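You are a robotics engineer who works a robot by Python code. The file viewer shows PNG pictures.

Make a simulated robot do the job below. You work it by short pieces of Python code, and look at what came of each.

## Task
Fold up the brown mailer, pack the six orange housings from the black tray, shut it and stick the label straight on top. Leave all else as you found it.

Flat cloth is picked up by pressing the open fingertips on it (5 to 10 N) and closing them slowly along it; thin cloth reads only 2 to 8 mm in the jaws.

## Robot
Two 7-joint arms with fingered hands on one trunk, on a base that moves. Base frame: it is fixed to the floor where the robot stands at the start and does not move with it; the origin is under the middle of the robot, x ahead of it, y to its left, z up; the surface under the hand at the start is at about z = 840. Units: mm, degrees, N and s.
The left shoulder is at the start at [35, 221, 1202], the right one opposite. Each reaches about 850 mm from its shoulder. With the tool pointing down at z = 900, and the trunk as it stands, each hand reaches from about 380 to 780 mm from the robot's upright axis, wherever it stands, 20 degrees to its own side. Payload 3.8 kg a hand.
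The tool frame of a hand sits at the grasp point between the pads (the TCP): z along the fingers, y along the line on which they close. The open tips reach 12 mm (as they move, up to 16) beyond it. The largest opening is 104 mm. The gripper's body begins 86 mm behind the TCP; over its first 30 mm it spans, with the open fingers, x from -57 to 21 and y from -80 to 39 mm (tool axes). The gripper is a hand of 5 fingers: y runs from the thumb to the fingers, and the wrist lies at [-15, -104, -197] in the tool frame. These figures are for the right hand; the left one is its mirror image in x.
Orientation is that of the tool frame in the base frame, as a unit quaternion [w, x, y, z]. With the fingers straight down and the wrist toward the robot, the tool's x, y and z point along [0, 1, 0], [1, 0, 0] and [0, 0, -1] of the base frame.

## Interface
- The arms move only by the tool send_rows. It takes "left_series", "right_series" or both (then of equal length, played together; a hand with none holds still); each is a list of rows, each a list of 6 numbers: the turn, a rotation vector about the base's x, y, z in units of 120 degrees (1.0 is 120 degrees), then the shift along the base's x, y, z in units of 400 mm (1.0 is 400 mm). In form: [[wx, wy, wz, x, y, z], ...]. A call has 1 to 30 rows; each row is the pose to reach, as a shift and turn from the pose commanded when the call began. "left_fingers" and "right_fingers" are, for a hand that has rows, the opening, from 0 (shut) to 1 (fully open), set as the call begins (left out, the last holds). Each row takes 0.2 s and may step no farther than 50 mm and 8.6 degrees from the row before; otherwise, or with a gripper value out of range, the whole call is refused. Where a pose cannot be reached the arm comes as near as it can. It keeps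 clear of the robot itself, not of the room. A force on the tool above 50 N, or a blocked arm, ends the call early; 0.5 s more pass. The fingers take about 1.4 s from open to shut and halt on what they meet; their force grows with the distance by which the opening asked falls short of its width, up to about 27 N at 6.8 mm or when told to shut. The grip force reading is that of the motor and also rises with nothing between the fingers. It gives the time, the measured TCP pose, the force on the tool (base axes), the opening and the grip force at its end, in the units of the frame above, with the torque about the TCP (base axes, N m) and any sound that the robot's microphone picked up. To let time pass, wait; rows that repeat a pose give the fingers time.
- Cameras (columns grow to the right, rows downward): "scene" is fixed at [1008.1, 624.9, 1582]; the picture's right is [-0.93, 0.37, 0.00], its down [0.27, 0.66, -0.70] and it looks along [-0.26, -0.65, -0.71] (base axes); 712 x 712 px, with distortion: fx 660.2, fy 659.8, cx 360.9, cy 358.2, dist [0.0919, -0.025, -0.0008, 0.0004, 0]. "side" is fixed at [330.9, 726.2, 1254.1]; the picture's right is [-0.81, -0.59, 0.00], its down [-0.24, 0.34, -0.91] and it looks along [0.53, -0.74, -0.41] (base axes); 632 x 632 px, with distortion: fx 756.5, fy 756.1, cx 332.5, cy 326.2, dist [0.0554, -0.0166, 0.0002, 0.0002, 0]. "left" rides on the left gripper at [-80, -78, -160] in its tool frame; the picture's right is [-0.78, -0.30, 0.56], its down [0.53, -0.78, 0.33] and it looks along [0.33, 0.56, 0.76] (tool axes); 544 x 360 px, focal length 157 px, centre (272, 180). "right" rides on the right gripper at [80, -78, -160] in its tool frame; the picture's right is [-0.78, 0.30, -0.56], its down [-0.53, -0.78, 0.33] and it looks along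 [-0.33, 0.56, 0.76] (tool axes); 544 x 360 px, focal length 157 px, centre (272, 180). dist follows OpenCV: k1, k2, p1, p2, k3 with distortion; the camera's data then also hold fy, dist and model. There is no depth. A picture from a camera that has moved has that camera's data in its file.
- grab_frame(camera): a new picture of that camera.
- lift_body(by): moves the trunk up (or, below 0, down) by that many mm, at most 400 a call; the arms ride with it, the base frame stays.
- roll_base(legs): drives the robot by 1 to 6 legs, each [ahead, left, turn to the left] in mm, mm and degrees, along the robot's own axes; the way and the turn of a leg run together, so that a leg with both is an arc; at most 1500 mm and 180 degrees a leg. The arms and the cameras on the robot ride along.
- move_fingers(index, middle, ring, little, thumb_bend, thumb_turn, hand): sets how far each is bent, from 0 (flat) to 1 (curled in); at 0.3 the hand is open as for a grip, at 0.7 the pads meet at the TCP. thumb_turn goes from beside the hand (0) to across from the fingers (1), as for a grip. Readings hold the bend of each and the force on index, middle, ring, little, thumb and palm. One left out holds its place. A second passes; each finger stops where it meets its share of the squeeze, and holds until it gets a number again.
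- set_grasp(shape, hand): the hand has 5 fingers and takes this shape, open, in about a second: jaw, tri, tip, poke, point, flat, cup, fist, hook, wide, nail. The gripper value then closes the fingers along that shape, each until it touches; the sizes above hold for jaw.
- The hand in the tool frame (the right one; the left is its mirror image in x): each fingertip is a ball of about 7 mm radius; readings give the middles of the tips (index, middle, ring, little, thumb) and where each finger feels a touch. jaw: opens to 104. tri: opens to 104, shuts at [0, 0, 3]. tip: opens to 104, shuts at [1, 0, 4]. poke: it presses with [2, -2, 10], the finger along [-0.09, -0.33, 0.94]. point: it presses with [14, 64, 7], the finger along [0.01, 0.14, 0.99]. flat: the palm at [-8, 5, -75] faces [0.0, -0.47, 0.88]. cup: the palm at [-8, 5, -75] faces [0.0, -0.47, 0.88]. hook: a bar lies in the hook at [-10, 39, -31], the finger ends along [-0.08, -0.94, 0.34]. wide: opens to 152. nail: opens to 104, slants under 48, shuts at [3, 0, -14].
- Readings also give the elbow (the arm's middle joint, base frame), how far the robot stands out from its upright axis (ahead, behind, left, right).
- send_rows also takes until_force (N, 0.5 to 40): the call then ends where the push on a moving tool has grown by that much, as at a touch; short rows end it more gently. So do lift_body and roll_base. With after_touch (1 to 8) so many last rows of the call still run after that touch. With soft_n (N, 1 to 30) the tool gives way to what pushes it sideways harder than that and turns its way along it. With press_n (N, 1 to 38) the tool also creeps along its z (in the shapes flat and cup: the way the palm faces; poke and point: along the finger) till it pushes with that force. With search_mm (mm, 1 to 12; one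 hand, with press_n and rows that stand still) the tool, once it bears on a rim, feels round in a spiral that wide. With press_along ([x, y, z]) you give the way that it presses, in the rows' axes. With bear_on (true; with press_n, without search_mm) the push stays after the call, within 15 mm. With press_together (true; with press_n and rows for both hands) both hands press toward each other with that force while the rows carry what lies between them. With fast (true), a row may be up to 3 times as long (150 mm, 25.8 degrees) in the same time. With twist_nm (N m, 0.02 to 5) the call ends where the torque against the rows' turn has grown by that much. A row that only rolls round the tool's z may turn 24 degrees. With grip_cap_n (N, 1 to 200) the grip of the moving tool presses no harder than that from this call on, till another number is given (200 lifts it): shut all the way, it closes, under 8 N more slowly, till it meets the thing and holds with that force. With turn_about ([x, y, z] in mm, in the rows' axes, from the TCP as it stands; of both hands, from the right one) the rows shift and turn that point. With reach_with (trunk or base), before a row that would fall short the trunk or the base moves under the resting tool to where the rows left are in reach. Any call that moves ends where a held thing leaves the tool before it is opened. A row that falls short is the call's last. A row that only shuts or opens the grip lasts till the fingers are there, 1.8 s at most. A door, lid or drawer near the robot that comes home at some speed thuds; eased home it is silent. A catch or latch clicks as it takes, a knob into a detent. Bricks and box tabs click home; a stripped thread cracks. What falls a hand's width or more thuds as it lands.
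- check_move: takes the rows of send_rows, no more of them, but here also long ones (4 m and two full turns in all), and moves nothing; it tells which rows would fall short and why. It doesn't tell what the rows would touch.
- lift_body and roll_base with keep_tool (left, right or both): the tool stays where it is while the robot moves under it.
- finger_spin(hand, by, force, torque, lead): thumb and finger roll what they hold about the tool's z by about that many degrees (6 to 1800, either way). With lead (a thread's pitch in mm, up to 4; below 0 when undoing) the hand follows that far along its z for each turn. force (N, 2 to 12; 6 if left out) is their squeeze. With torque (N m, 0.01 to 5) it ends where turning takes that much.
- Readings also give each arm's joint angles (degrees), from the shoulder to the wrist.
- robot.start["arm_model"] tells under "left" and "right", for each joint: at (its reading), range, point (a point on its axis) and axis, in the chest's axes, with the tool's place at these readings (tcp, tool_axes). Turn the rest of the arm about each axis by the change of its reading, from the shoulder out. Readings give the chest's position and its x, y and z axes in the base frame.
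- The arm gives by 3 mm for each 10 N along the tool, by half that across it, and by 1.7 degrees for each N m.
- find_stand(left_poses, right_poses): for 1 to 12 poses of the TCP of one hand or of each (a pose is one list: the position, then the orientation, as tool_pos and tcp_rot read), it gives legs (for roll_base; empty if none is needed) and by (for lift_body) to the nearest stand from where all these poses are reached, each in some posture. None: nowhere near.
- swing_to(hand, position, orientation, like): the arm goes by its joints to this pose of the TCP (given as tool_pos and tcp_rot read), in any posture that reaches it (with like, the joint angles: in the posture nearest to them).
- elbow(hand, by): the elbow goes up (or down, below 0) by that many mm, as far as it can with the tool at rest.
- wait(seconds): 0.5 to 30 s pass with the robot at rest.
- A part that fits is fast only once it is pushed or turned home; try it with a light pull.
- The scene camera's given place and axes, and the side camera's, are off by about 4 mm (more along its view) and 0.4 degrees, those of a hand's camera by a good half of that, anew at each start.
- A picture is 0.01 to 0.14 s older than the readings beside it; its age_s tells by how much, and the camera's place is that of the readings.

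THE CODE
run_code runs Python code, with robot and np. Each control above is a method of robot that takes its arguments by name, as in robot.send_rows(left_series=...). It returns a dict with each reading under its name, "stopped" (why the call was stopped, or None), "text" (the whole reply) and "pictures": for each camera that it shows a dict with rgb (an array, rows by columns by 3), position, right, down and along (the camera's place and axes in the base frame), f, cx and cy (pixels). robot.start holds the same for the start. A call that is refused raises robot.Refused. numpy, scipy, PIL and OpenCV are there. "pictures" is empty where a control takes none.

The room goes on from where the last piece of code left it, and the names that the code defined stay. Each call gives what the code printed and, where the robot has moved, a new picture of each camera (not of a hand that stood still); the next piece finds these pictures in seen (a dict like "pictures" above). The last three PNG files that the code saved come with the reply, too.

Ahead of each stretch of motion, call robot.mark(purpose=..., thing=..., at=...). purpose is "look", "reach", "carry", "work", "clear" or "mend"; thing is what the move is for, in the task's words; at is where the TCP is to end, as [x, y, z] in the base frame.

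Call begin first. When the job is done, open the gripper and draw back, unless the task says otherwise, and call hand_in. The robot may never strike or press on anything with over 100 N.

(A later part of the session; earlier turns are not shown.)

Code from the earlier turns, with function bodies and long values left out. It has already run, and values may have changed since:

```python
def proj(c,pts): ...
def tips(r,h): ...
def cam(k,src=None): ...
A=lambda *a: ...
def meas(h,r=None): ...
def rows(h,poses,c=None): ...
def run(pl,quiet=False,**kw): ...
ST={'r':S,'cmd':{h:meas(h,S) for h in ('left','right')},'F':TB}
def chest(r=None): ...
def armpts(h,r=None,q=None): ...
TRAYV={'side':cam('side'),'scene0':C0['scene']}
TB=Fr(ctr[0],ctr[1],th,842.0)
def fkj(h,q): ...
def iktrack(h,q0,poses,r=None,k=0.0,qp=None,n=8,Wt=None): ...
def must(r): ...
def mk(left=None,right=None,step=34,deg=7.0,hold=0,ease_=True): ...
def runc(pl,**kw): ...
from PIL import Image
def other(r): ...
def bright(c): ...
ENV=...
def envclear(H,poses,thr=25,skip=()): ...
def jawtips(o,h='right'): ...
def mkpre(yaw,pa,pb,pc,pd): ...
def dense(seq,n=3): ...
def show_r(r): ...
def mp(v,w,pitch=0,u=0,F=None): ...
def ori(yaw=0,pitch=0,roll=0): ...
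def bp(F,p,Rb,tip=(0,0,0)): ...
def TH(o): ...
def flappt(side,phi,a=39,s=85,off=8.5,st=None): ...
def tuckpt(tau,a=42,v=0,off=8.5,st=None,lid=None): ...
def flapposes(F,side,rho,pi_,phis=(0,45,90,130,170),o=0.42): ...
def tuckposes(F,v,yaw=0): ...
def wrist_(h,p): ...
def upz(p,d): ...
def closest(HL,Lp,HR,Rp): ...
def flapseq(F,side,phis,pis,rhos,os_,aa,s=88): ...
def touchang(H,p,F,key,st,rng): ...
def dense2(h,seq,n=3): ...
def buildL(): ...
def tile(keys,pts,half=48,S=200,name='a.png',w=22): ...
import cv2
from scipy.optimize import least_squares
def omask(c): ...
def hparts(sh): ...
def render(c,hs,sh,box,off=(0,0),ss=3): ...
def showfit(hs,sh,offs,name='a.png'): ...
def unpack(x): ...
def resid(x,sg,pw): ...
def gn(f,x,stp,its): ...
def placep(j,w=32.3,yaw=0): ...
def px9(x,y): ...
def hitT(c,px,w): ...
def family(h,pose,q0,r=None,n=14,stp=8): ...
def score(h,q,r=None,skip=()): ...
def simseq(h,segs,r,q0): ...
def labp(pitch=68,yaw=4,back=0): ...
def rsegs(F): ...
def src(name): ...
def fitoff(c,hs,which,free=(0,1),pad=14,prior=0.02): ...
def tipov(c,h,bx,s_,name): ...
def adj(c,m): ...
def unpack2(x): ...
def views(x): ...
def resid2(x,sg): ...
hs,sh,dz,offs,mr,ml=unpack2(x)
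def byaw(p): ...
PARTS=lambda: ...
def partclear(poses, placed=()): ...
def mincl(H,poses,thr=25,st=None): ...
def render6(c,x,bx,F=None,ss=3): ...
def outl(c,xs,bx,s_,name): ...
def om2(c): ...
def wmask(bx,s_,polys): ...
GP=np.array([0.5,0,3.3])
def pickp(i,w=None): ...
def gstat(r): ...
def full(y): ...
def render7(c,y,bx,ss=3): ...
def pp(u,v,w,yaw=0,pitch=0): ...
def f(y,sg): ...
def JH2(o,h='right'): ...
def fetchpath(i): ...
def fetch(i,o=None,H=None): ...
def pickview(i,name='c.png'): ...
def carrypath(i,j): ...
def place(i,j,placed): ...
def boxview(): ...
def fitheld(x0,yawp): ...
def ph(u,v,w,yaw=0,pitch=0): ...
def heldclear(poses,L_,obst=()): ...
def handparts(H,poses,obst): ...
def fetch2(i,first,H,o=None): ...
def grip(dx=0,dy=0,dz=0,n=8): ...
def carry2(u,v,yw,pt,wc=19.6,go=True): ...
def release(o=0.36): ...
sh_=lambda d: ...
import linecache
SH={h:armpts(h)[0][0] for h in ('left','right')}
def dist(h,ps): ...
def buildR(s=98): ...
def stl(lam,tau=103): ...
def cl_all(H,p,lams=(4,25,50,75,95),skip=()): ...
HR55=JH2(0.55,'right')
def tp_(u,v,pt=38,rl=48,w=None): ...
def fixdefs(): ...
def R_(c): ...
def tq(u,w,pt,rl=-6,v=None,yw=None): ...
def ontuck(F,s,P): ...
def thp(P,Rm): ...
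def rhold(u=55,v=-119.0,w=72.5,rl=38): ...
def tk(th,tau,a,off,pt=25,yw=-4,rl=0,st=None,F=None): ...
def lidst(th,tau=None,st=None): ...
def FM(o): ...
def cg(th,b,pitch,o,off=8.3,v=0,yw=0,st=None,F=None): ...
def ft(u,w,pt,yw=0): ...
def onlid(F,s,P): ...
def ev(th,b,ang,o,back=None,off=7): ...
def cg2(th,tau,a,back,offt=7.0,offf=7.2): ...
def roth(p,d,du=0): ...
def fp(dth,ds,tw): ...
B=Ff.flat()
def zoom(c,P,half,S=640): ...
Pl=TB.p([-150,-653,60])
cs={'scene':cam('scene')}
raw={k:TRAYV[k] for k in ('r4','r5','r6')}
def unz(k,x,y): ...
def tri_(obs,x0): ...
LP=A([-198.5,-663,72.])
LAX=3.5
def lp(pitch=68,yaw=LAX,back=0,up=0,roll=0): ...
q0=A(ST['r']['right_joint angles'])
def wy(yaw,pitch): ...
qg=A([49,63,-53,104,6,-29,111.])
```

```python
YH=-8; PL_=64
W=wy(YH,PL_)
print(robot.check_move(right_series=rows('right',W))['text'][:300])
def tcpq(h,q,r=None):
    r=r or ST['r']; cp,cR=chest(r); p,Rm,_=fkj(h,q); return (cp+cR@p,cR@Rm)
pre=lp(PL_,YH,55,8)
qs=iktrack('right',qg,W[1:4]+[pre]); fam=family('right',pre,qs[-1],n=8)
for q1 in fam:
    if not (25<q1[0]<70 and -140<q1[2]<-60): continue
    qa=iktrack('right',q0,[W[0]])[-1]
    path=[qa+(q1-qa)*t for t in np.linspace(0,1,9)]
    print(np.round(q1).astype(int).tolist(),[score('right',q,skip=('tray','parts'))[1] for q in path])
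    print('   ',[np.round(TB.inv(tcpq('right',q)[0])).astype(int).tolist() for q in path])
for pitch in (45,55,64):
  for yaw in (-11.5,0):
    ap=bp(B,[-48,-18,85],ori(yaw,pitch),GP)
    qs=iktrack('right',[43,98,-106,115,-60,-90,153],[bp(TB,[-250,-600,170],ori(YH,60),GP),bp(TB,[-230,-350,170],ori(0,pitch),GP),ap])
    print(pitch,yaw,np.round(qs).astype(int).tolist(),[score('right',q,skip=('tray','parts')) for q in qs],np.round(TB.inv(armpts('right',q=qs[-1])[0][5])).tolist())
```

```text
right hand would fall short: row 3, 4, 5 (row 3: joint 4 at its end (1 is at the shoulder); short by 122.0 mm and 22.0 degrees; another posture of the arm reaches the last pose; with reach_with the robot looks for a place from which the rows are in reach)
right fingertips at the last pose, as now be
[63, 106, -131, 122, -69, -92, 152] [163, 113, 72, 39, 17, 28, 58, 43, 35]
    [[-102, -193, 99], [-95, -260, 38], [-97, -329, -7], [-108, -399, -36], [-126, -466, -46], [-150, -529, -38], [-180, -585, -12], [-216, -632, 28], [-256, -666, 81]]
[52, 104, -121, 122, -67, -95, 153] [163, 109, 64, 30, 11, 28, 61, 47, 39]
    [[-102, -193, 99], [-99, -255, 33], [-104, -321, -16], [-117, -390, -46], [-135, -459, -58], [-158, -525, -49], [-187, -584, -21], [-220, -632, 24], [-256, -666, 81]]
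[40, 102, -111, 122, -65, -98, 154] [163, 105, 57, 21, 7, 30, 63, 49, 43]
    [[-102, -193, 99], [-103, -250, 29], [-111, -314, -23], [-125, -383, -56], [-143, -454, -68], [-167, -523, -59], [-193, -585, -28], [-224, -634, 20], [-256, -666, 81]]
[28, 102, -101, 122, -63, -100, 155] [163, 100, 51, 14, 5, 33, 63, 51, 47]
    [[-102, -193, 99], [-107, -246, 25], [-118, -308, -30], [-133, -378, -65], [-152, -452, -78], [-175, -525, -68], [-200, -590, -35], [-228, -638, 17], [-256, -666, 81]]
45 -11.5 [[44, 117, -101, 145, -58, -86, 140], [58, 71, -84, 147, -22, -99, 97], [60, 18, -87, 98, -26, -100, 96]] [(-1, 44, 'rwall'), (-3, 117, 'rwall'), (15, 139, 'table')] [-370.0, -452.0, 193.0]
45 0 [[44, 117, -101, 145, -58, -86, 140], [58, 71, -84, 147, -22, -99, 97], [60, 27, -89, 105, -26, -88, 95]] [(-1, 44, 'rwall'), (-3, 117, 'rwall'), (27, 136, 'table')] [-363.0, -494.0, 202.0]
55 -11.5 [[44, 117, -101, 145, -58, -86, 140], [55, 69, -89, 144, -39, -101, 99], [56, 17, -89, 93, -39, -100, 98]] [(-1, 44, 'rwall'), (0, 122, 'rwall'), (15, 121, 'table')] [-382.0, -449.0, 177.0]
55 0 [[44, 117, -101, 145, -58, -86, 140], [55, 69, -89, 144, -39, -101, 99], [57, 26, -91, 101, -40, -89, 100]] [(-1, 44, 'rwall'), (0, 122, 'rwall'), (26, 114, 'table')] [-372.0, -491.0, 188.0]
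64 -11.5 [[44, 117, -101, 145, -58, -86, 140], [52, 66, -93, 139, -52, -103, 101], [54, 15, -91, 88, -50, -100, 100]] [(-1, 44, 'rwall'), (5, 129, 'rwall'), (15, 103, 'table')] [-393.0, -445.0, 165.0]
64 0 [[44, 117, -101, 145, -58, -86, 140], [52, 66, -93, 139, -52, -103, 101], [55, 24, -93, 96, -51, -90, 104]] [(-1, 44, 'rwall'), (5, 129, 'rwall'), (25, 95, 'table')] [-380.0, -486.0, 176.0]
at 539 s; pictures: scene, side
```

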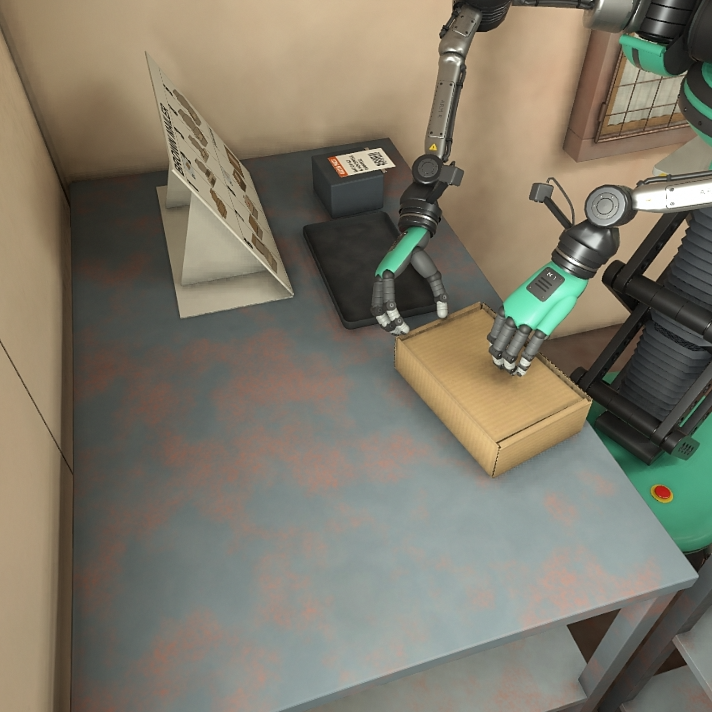

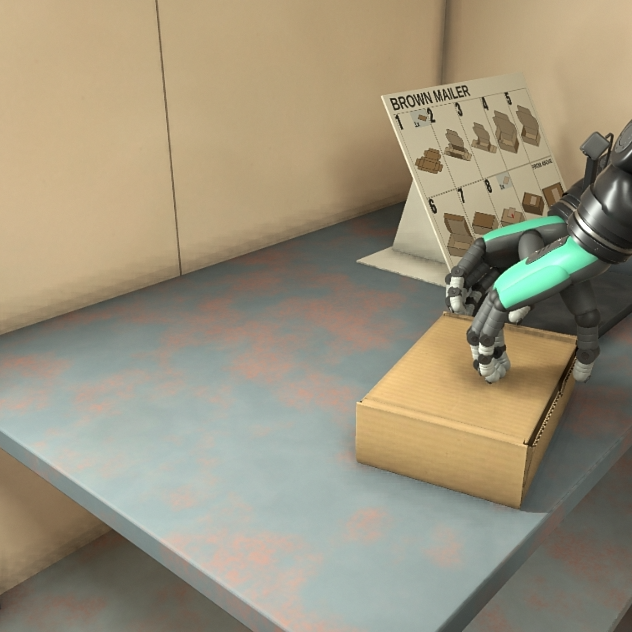

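```python
def tpz(u,v,w,yaw,pitch,roll=0): return bp(TB,[u,v,w],ori(yaw,pitch,roll),GP)
Rc=ST['cmd']['right']
def wy2(YH,PL_): return [(Rc[0]+B.R@A([0,-14,22.]),Rc[1]),tpz(-115,-290,130,6,14,33),tpz(-140,-420,132,2,34,16),tpz(-195,-545,112,YH*.6,53,4),tpz(-240,-630,88,YH,PL_-1),lp(PL_,YH,44,3),lp(PL_,YH)]
H35=JH2(0.35,'right')
for YH,PL_ in ((-8,64),(0,64),(-8,70)):
    W=wy2(YH,PL_); print(YH,PL_,dist('right',W)); print(robot.check_move(right_series=rows('right',W))['text'][:200].split('\n')[0])
pl=mk(right=wy2(-8,64)[:-1],step=[14,34,42,42,32,18],deg=7.5)
print(len(pl['right']),robot.check_move(right_series=rows('right',pl['right']))['text'].split('\n')[0])
ENV['disp']=([-178,-716,0],[-64,-604,73]); ENV['label']=([-212,-705,70],[-176,-616,74]); ENV['hous']=([0,0,-100],[1,1,-99])
print(envclear(H35,pl['right'],thr=30),mincl(HR55,pl['right'][1:6]))
print(envclear(H35,[lp(64,-8)],thr=30),np.round([TB.inv(lp(64,-8)[0]+lp(64,-8)[1]@t) for t in jawtips(0.35,'right')],1).tolist(),np.round([TB.inv(lp(64,-8)[0]+lp(64,-8)[1]@t) for t in jawtips(0.0,'right')],1).tolist())
```

```text
-8 64 [478, 376, 301, 289, 333, 361, 381]
every row is in reach
0 64 [478, 376, 301, 294, 346, 376, 396]
every row is in reach
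-8 70 [478, 376, 301, 289, 353, 381, 401]
every row is in reach
19 every row is in reach
{'label': (22.8, 'indexD', 18)} ('thumbD-outR', 14.6)
{'disp': (16.1, 'indexD', 0), 'label': (13.3, 'thumbD', 0)} [[-186.5, -659.1, 94.5], [-188.5, -676.0, 94.3], [-193.9, -691.8, 97.0], [-208.8, -704.8, 103.6], [-210.5, -661.8, 48.7]] [[-194.1, -658.1, 78.0], [-196.4, -674.9, 78.0], [-201.8, -690.3, 80.6], [-213.7, -703.8, 87.7], [-202.3, -663.0, 64.9]]
at 539 s; pictures: scene, side
```

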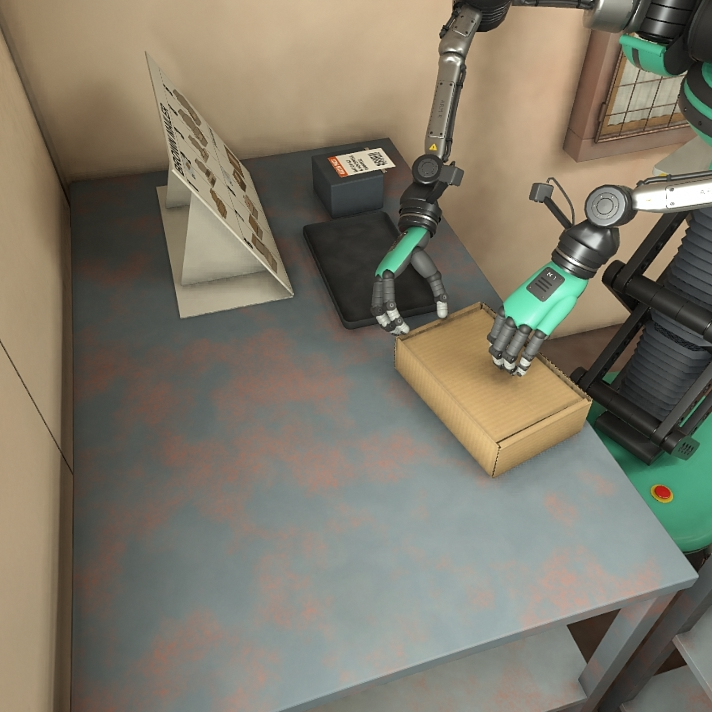

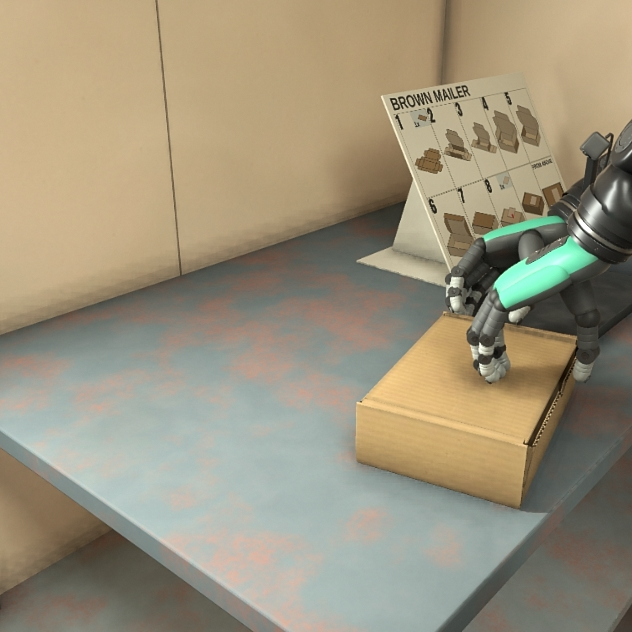

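```python
YH,PL_=-6,68
W=wy2(YH,PL_); qs=iktrack('right',qg,W[1:])
for p,q in zip(W[1:],qs):
    sc=[(score('right',x,skip=('tray','parts')),np.round(x).astype(int).tolist()) for x in family('right',p,q,n=14)]
    ok=[s for s in sc if s[0][0]>=0]; print(len(ok),min(ok,key=lambda s:s[0][1]),max(ok,key=lambda s:s[0][0]))
c=cam('scene'); im=c['rgb'].copy()
for w in (0,150,300,450):
    P=np.array([TB.p([u,-872,w]) for u in np.linspace(-900,400,30)]); cv2.polylines(im,[np.array(proj(c,P)).round().astype(np.int32)],False,(0,255,0),1)
Image.fromarray(im[:330,200:]).resize((1024,660)).save('a.png')
```

```text
19 ((27, 112, 'rwall'), [65, 73, -73, 117, 29, -42, 101]) ((27, 120, 'rwall'), [106, 72, -118, 117, 25, -37, 116])
17 ((3, 60, 'rwall'), [123, 92, -144, 133, -8, -57, 116]) ((11, 60, 'rwall'), [112, 92, -132, 133, -8, -57, 117])
14 ((4, 33, 'rwall'), [101, 111, -143, 135, -53, -66, 126]) ((9, 34, 'rwall'), [89, 107, -134, 135, -52, -70, 130])
12 ((3, 34, 'rwall'), [82, 105, -144, 123, -73, -90, 146]) ((19, 42, 'rwall'), [58, 100, -125, 123, -68, -96, 148])
12 ((1, 34, 'rwall'), [80, 105, -146, 116, -74, -92, 153]) ((17, 42, 'rwall'), [57, 100, -127, 116, -69, -98, 155])
14 ((3, 41, 'rwall'), [83, 100, -144, 112, -69, -89, 153]) ((17, 47, 'rwall'), [60, 97, -123, 112, -65, -93, 155])
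at 539 s; pictures: a.png
```

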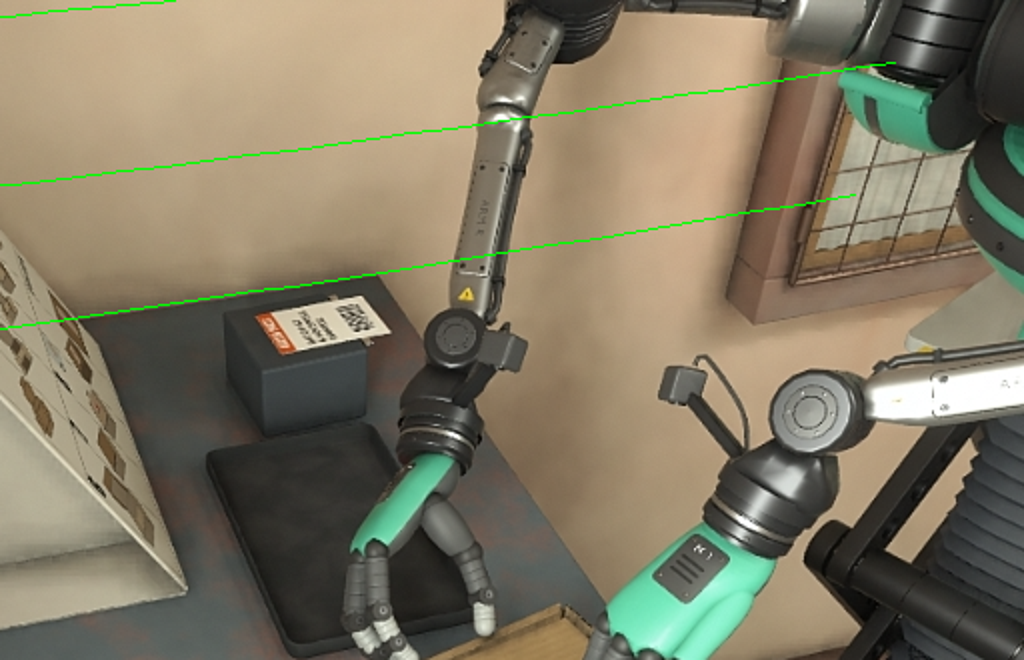

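```python
c=cam('scene'); bx=(480,280,680,400)
im=np.array(Image.fromarray(c['rgb']).crop(bx).resize((1200,720),Image.BICUBIC))
for v,col in ((-850,(0,255,0)),(-900,(255,0,0)),(-950,(0,0,255))):
    P=np.array([TB.p([u,v,-842]) for u in np.linspace(-1600,-500,30)]); cv2.polylines(im,[((np.array(proj(c,P))-bx[:2]+.5)*6).round().astype(np.int32)],False,col,1)
Image.fromarray(im).save('a.png')
print([hitT(c,p,0).round() for p in ((390,138),(200,166),(72,182))])
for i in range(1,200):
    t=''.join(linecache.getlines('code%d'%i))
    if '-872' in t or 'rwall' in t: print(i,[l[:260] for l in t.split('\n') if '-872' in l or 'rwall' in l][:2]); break
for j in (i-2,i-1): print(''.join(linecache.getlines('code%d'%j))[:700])
```

```text
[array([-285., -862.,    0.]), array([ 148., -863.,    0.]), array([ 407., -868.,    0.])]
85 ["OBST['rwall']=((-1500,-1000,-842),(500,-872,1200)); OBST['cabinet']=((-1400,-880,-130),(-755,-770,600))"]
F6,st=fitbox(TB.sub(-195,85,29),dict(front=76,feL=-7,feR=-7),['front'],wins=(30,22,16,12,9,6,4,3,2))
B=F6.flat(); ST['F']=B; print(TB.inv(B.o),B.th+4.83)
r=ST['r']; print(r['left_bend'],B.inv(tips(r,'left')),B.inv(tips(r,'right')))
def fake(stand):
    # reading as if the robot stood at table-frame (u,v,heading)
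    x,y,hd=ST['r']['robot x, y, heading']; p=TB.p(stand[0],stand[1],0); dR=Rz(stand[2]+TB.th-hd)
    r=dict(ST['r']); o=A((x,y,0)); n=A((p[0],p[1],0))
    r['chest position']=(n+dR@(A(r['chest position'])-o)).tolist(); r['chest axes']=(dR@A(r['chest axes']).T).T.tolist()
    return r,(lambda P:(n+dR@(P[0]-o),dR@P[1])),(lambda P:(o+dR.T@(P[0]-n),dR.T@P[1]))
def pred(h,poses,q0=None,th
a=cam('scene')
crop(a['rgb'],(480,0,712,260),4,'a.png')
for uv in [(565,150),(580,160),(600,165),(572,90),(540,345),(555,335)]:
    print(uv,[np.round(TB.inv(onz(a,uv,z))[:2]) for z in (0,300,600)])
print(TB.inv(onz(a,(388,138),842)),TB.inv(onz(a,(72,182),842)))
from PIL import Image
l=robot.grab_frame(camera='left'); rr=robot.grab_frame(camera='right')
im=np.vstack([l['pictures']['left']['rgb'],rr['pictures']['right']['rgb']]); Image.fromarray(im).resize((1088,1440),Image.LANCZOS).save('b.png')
at 539 s; pictures: a.png
```

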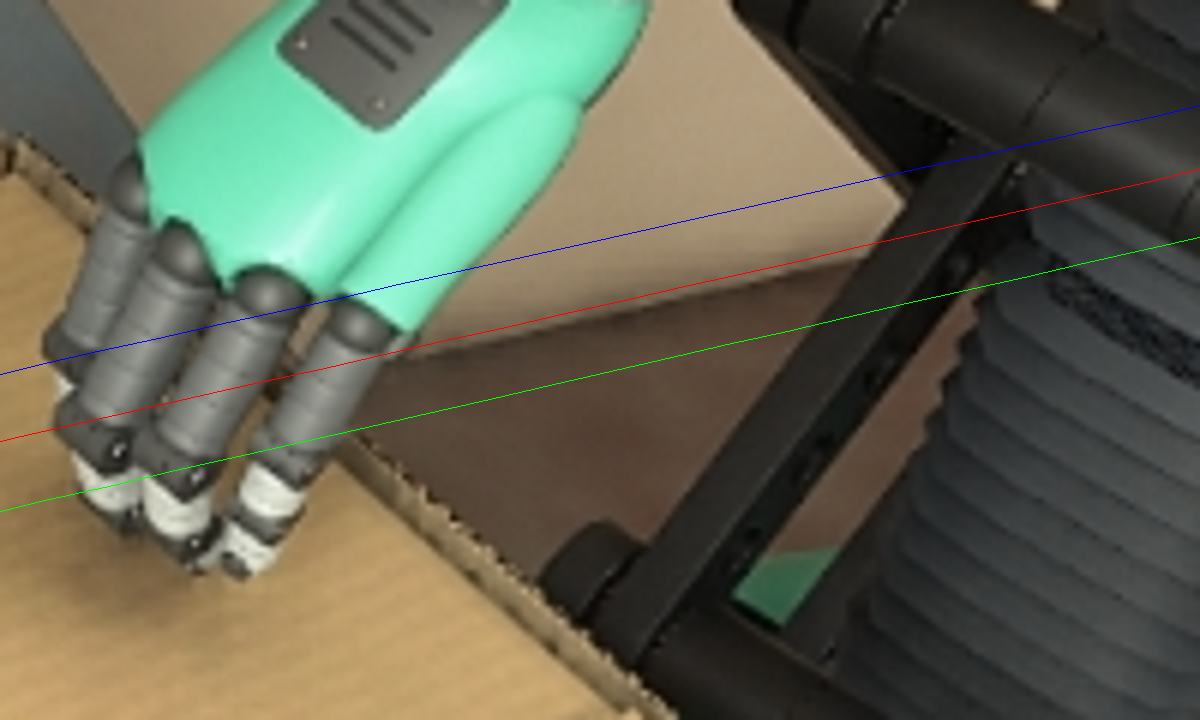

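```python
LP=A([-196,-662.5,75.]); W=wy2(YH,PL_)
pl=mk(right=W[:-1],step=[14,34,42,42,32,18],deg=7.5)
print(len(pl['right']),robot.check_move(right_series=rows('right',pl['right']))['text'].split('\n')[0],envclear(H35,pl['right'],thr=25))
robot.mark(purpose='reach',thing='label',at=W[-1][0].round().tolist())
r=runc(pl,right_fingers=0.35,quiet=True); gstat(r); other(r); print(r['right_joint angles'],score('right',A(r['right_joint angles']),skip=('tray','parts')),r['left_force'])
print(np.round([TB.inv(p) for p in tips(r,'right')],1).tolist(),(TB.inv(meas('right')[0])-TB.inv(ST['cmd']['right'][0])).round(1))
c=adj(cam('right'),mr); TRAYV['r7']=cam('right')
LABQ=np.array([[-211,-626,72],[-206.5,-703.5,72],[-92.5,-697,72],[-97.6,-618.8,72]])
def ovp(c,bx,s,name,polys=(),pts=(),br=False):
    im=np.array(Image.fromarray(bright(c) if br else c['rgb']).crop(bx).resize((int((bx[2]-bx[0])*s),int((bx[3]-bx[1])*s)),Image.BICUBIC))
    for P in polys: cv2.polylines(im,[((np.array(proj(c,np.array(P)))-bx[:2]+.5)*s).round().astype(np.int32)],True,(0,255,0),1)
    for P in pts: cv2.circle(im,tuple(((np.array(proj(c,np.array([P])))[0]-bx[:2]+.5)*s).round().astype(int).tolist()),4,(255,0,0),1)
    Image.fromarray(im).save(name)
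ovp(c,(170,120,370,290),5.5,'c.png',[[TB.p(q) for q in LABQ]],tips(r,'right'))
ovp(cam('scene'),(300,110,480,230),6,'a.png',[[TB.p(q) for q in LABQ]],tips(r,'right'))
```

```text
19 every row is in reach {'label': (22.5, 'thumbD', 14)}
grip None gap 36.3 ff [0.1, 0.0, 0.0, 0.1, 0.0, 0.0] F [-0.3, -0.8, 0.4] None 543.9
[[6.4, 25.0, 4.2], [-11.5, 25.0, 3.1], [-27.6, 26.0, -0.3], [-43.2, 27.7, -12.2], [-0.5, -26.5, 2.5]]
['clock: 543.9']
[56.8, 100.7, -125.7, 117.2, -69.4, -96.8, 155.0] (17, 41, 'rwall') [-0.3, 0.3, 1.3]
[[-229.9, -661.2, 100.3], [-232.8, -678.9, 100.6], [-237.2, -694.6, 102.8], [-249.1, -709.1, 108.8], [-251.6, -665.7, 53.2]] [-0.9 -0.7 -0.5]
at 544 s; pictures: scene, right, side, c.png, a.png
```

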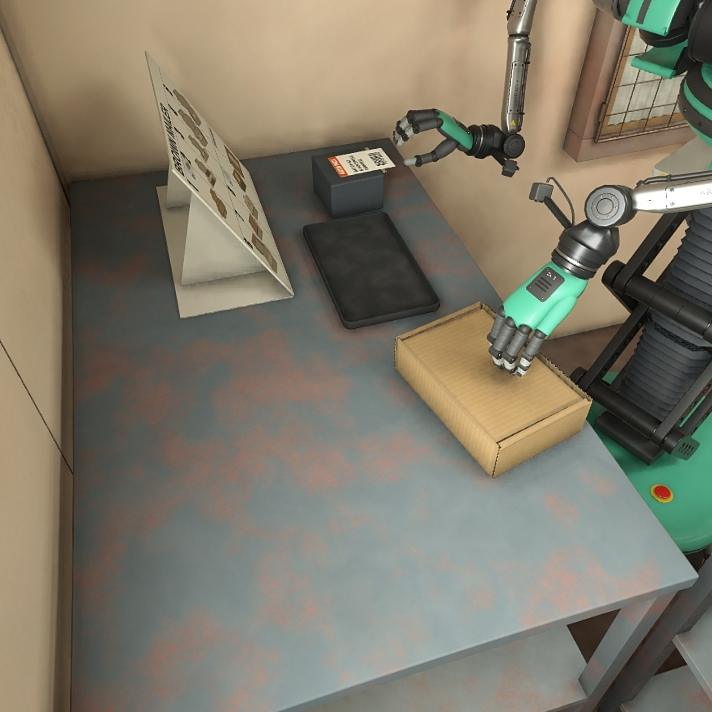

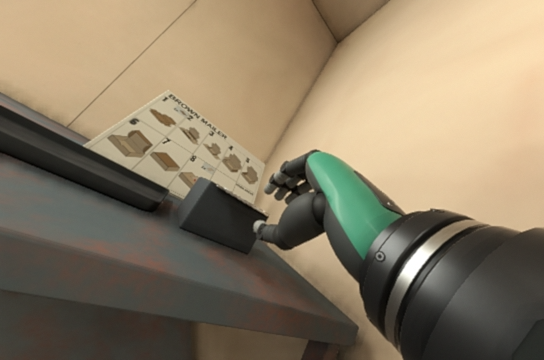

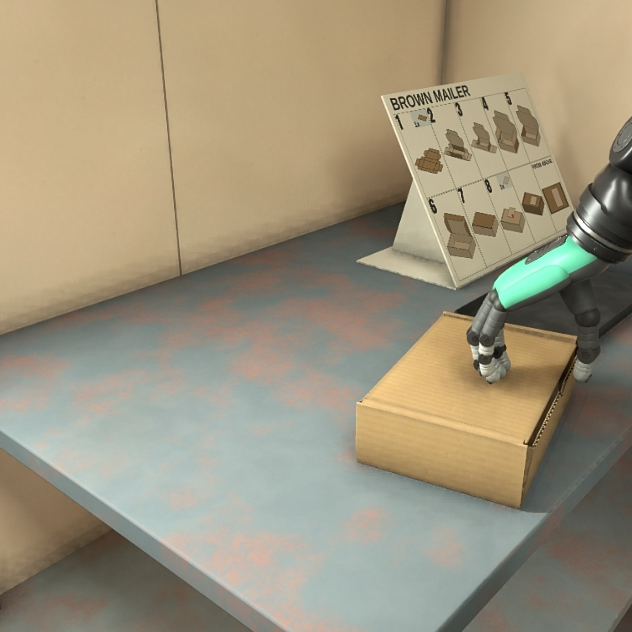

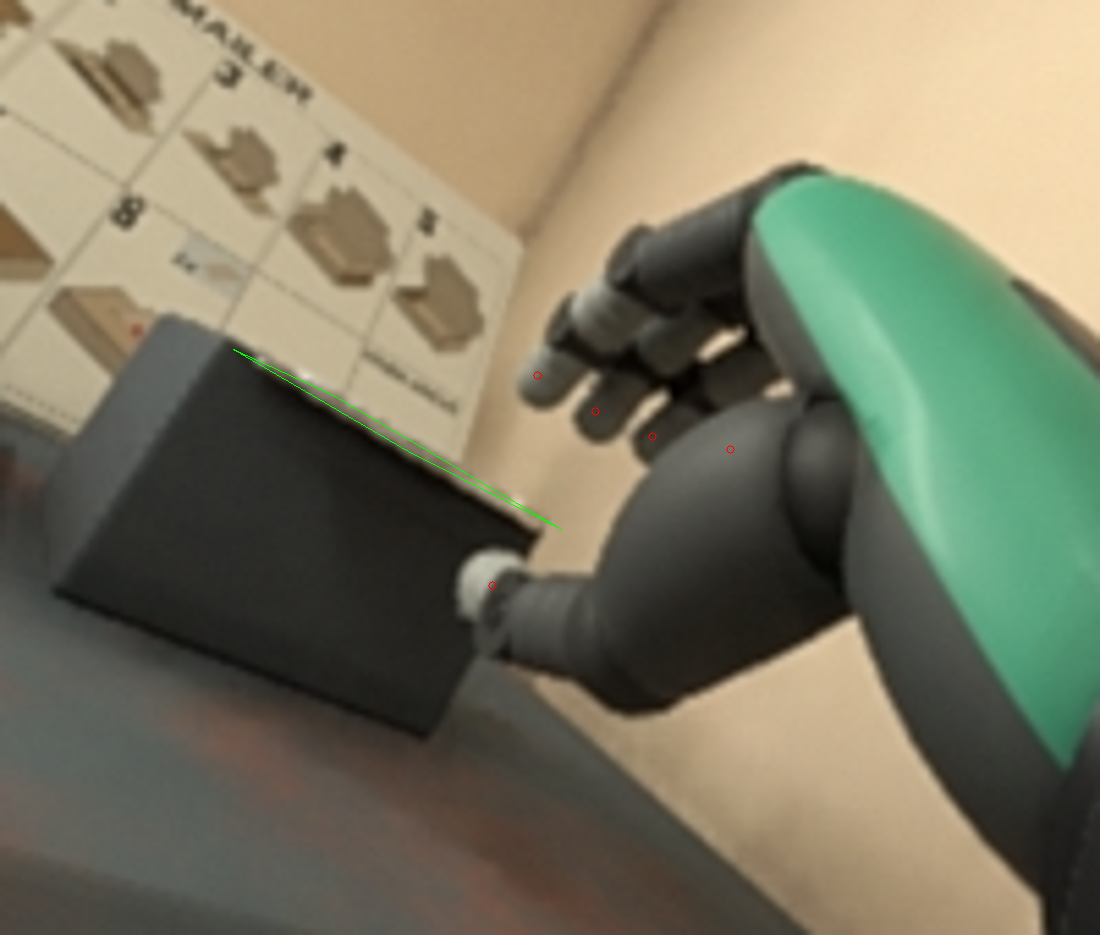

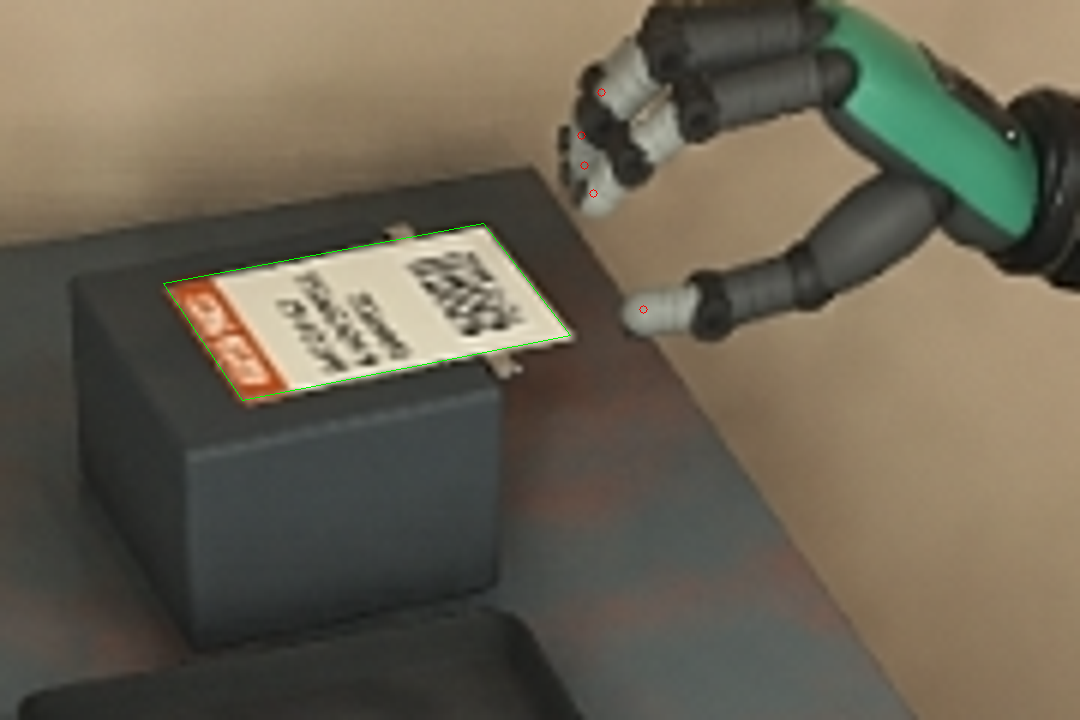

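```python
c=cam('side'); Image.fromarray(c['rgb']).crop((465,145,585,255)).resize((1080,990),Image.BICUBIC).save('b.png')
LP=A([-195.5,-662.5,75.3]); g=lp(PL_,YH)
pl=mk(right=[g],step=15,deg=5); print(len(pl['right']))
robot.mark(purpose='reach',thing='label',at=g[0].round().tolist())
r=must(run(pl,quiet=True))
r=run({'right':[g]},right_fingers=0.0,grip_cap_n=200,quiet=True); gstat(r); other(r)
print(np.round([TB.inv(p) for p in tips(r,'right')],1).tolist())
c=adj(cam('right'),mr)
ovp(c,(170,120,370,290),5.5,'c.png',[[TB.p(q) for q in LABQ]],tips(r,'right'))
ovp(cam('scene'),(300,110,480,230),6,'a.png',[[TB.p(q) for q in LABQ]],tips(r,'right'))
```

```text
5
grip None gap 0.0 ff [10.0, 1.6, 1.3, 0.1, 2.3, 0.1] F [0.1, -0.4, 3.3] [[6.2, -2.0, 5.5], [-11.5, -1.6, 6.3], [-26.8, -2.9, 3.5], None, [0.7, -4.8, -2.6]] 547.3
[[5.9, 1.9, 4.3], [-11.0, 4.3, 4.0], [-27.4, 2.2, 1.7], [-42.6, 3.4, -12.5], [0.1, -10.0, 3.6]]
['clock: 547.3']
[[-193.8, -658.8, 77.5], [-194.9, -675.7, 79.8], [-199.6, -691.7, 78.7], [-213.8, -705.5, 85.0], [-199.4, -664.1, 66.7]]
at 547 s; pictures: scene, right, side, b.png, c.png, a.png
```

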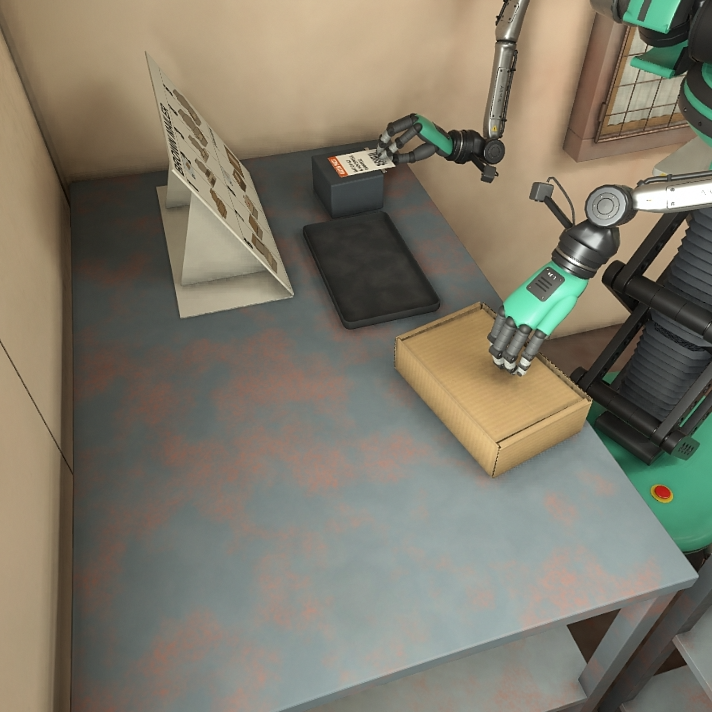

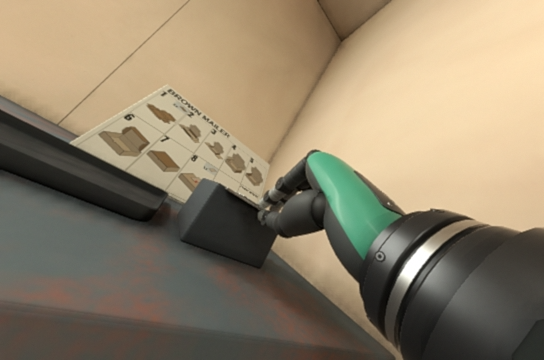

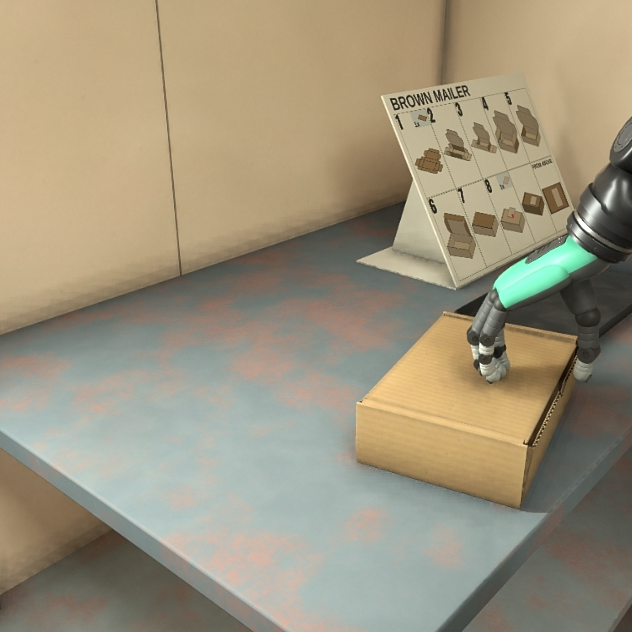

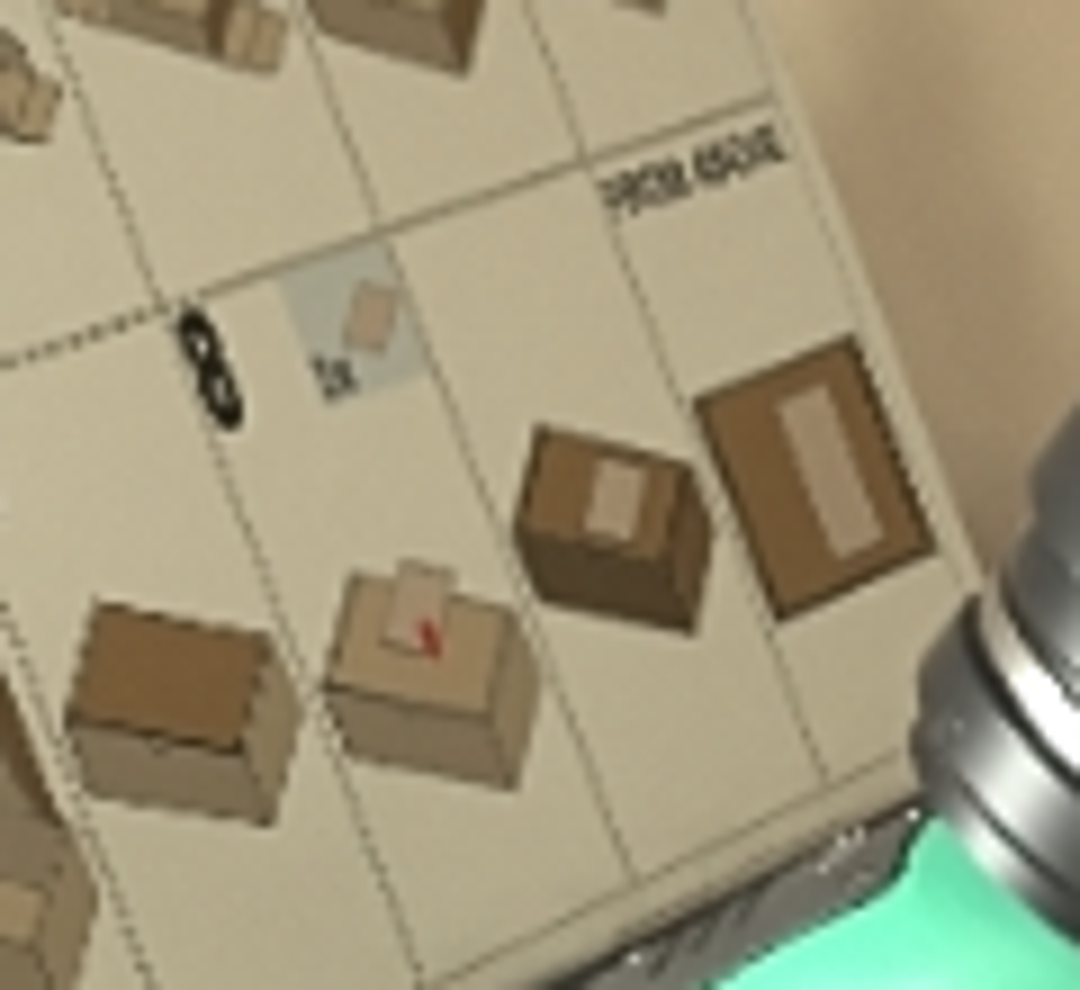

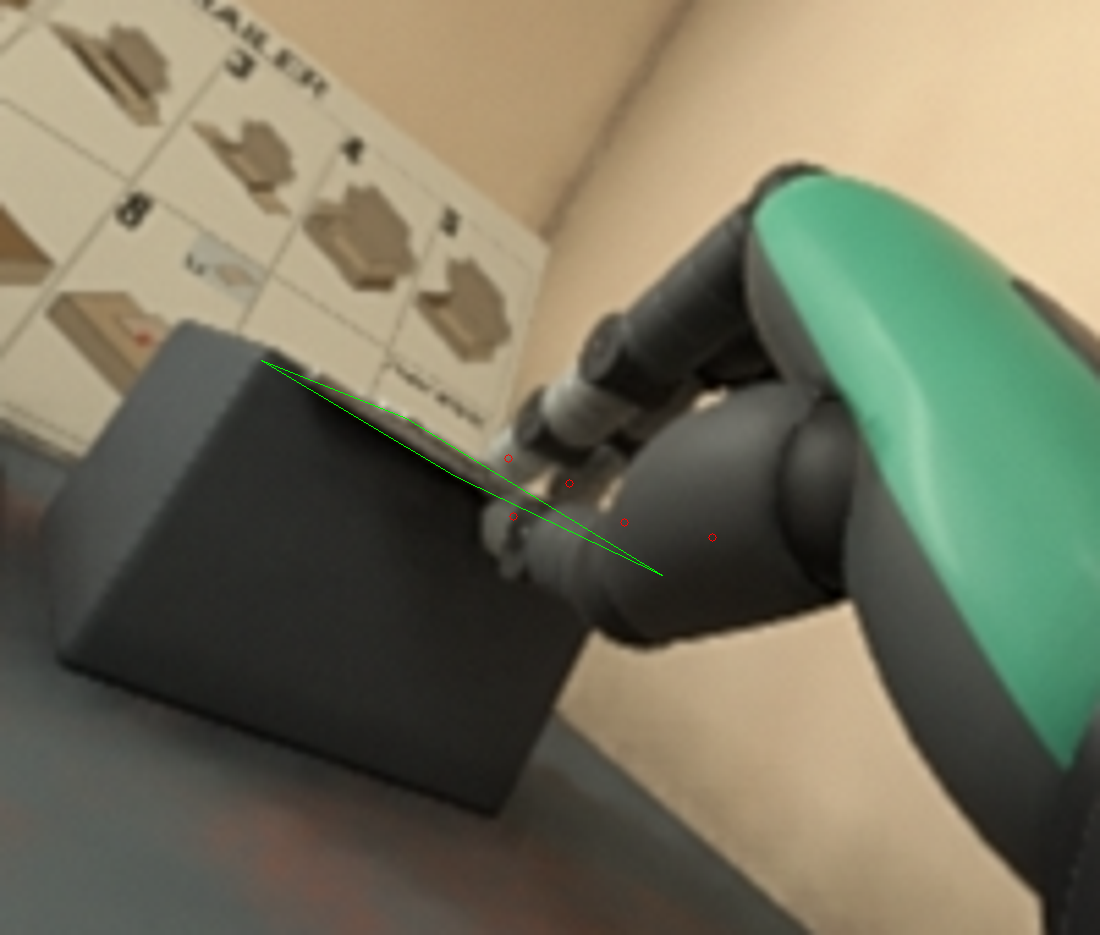

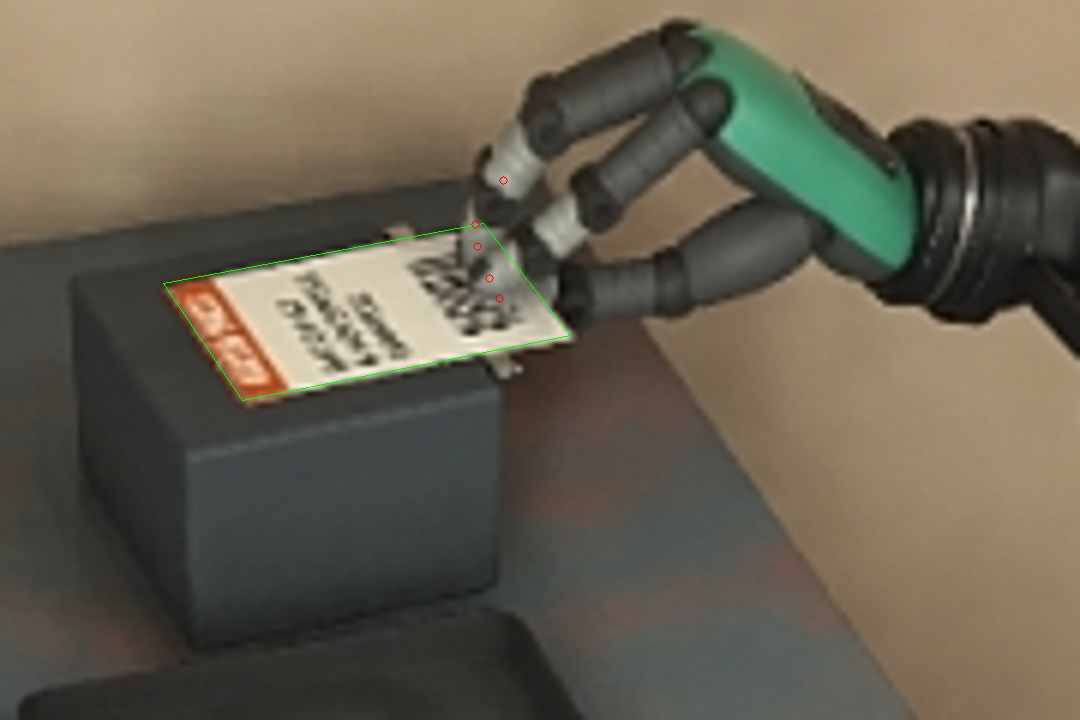

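```python
way=[lp(PL_,YH,1,1.5),lp(PL_,YH,5,2.8),lp(PL_,YH,10,4.2),lp(PL_,YH,15,6),lp(PL_,YH,20,8)]
robot.mark(purpose='carry',thing='label',at=way[-1][0].round().tolist())
r=run({'right':way},until_force=10,quiet=True); gstat(r); other(r); print(r['right_wrist_torque'])
print(np.round([TB.inv(p) for p in tips(r,'right')],1).tolist())
c=adj(cam('right'),mr)
ovp(c,(170,120,370,290),5.5,'c.png',[],[])
ovp(cam('scene'),(300,110,480,230),6,'a.png',[[TB.p(q) for q in LABQ]],[])
Hm=cv2.getPerspectiveTransform(np.float32([(695,402),(855,335),(935,548),(780,620)]),np.float32([(78,120),(78,-120),(-78,-120),(-78,120)]))
print(np.round(cv2.perspectiveTransform(np.float32([[(777,405),(825,385),(885,540),(838,560)]]),Hm)[0]).tolist())
```

```text
grip stopped in row 4 (right hand): the force on the tool changed by as much as was asked; the commanded pose now lies on the row's line, as far along as the tool got gap 0.0 ff [14.4, 8.9, 4.9, 0.0, 25.2, 0.0] F [-2.4, 1.5, 3.3] [[6.8, -1.7, 5.3], [-8.5, -2.0, 6.6], [-27.8, -4.4, 1.4], None, [1.0, -3.3, 0.6]] 548.5
[[6.9, 1.8, 4.7], [-8.7, 3.4, 3.5], [-27.8, 0.1, -0.1], [-43.6, 2.6, -12.3], [0.6, -8.8, 1.9]]
['clock: 548.5', "stopped in row 4 (right hand): the force on the tool changed by as much as was asked; the commanded pose now lies on the row's line, as far along as the tool got"]
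[-0.12, -0.07, -0.01]
[[-196.6, -658.1, 81.9], [-198.7, -673.5, 83.9], [-205.2, -692.0, 82.2], [-217.2, -706.6, 89.0], [-203.6, -663.7, 73.0]]
[[55.0, 17.0], [55.0, -55.0], [-58.0, -57.0], [-57.0, 15.0]]
at 549 s; pictures: scene, right, side, c.png, a.png
```

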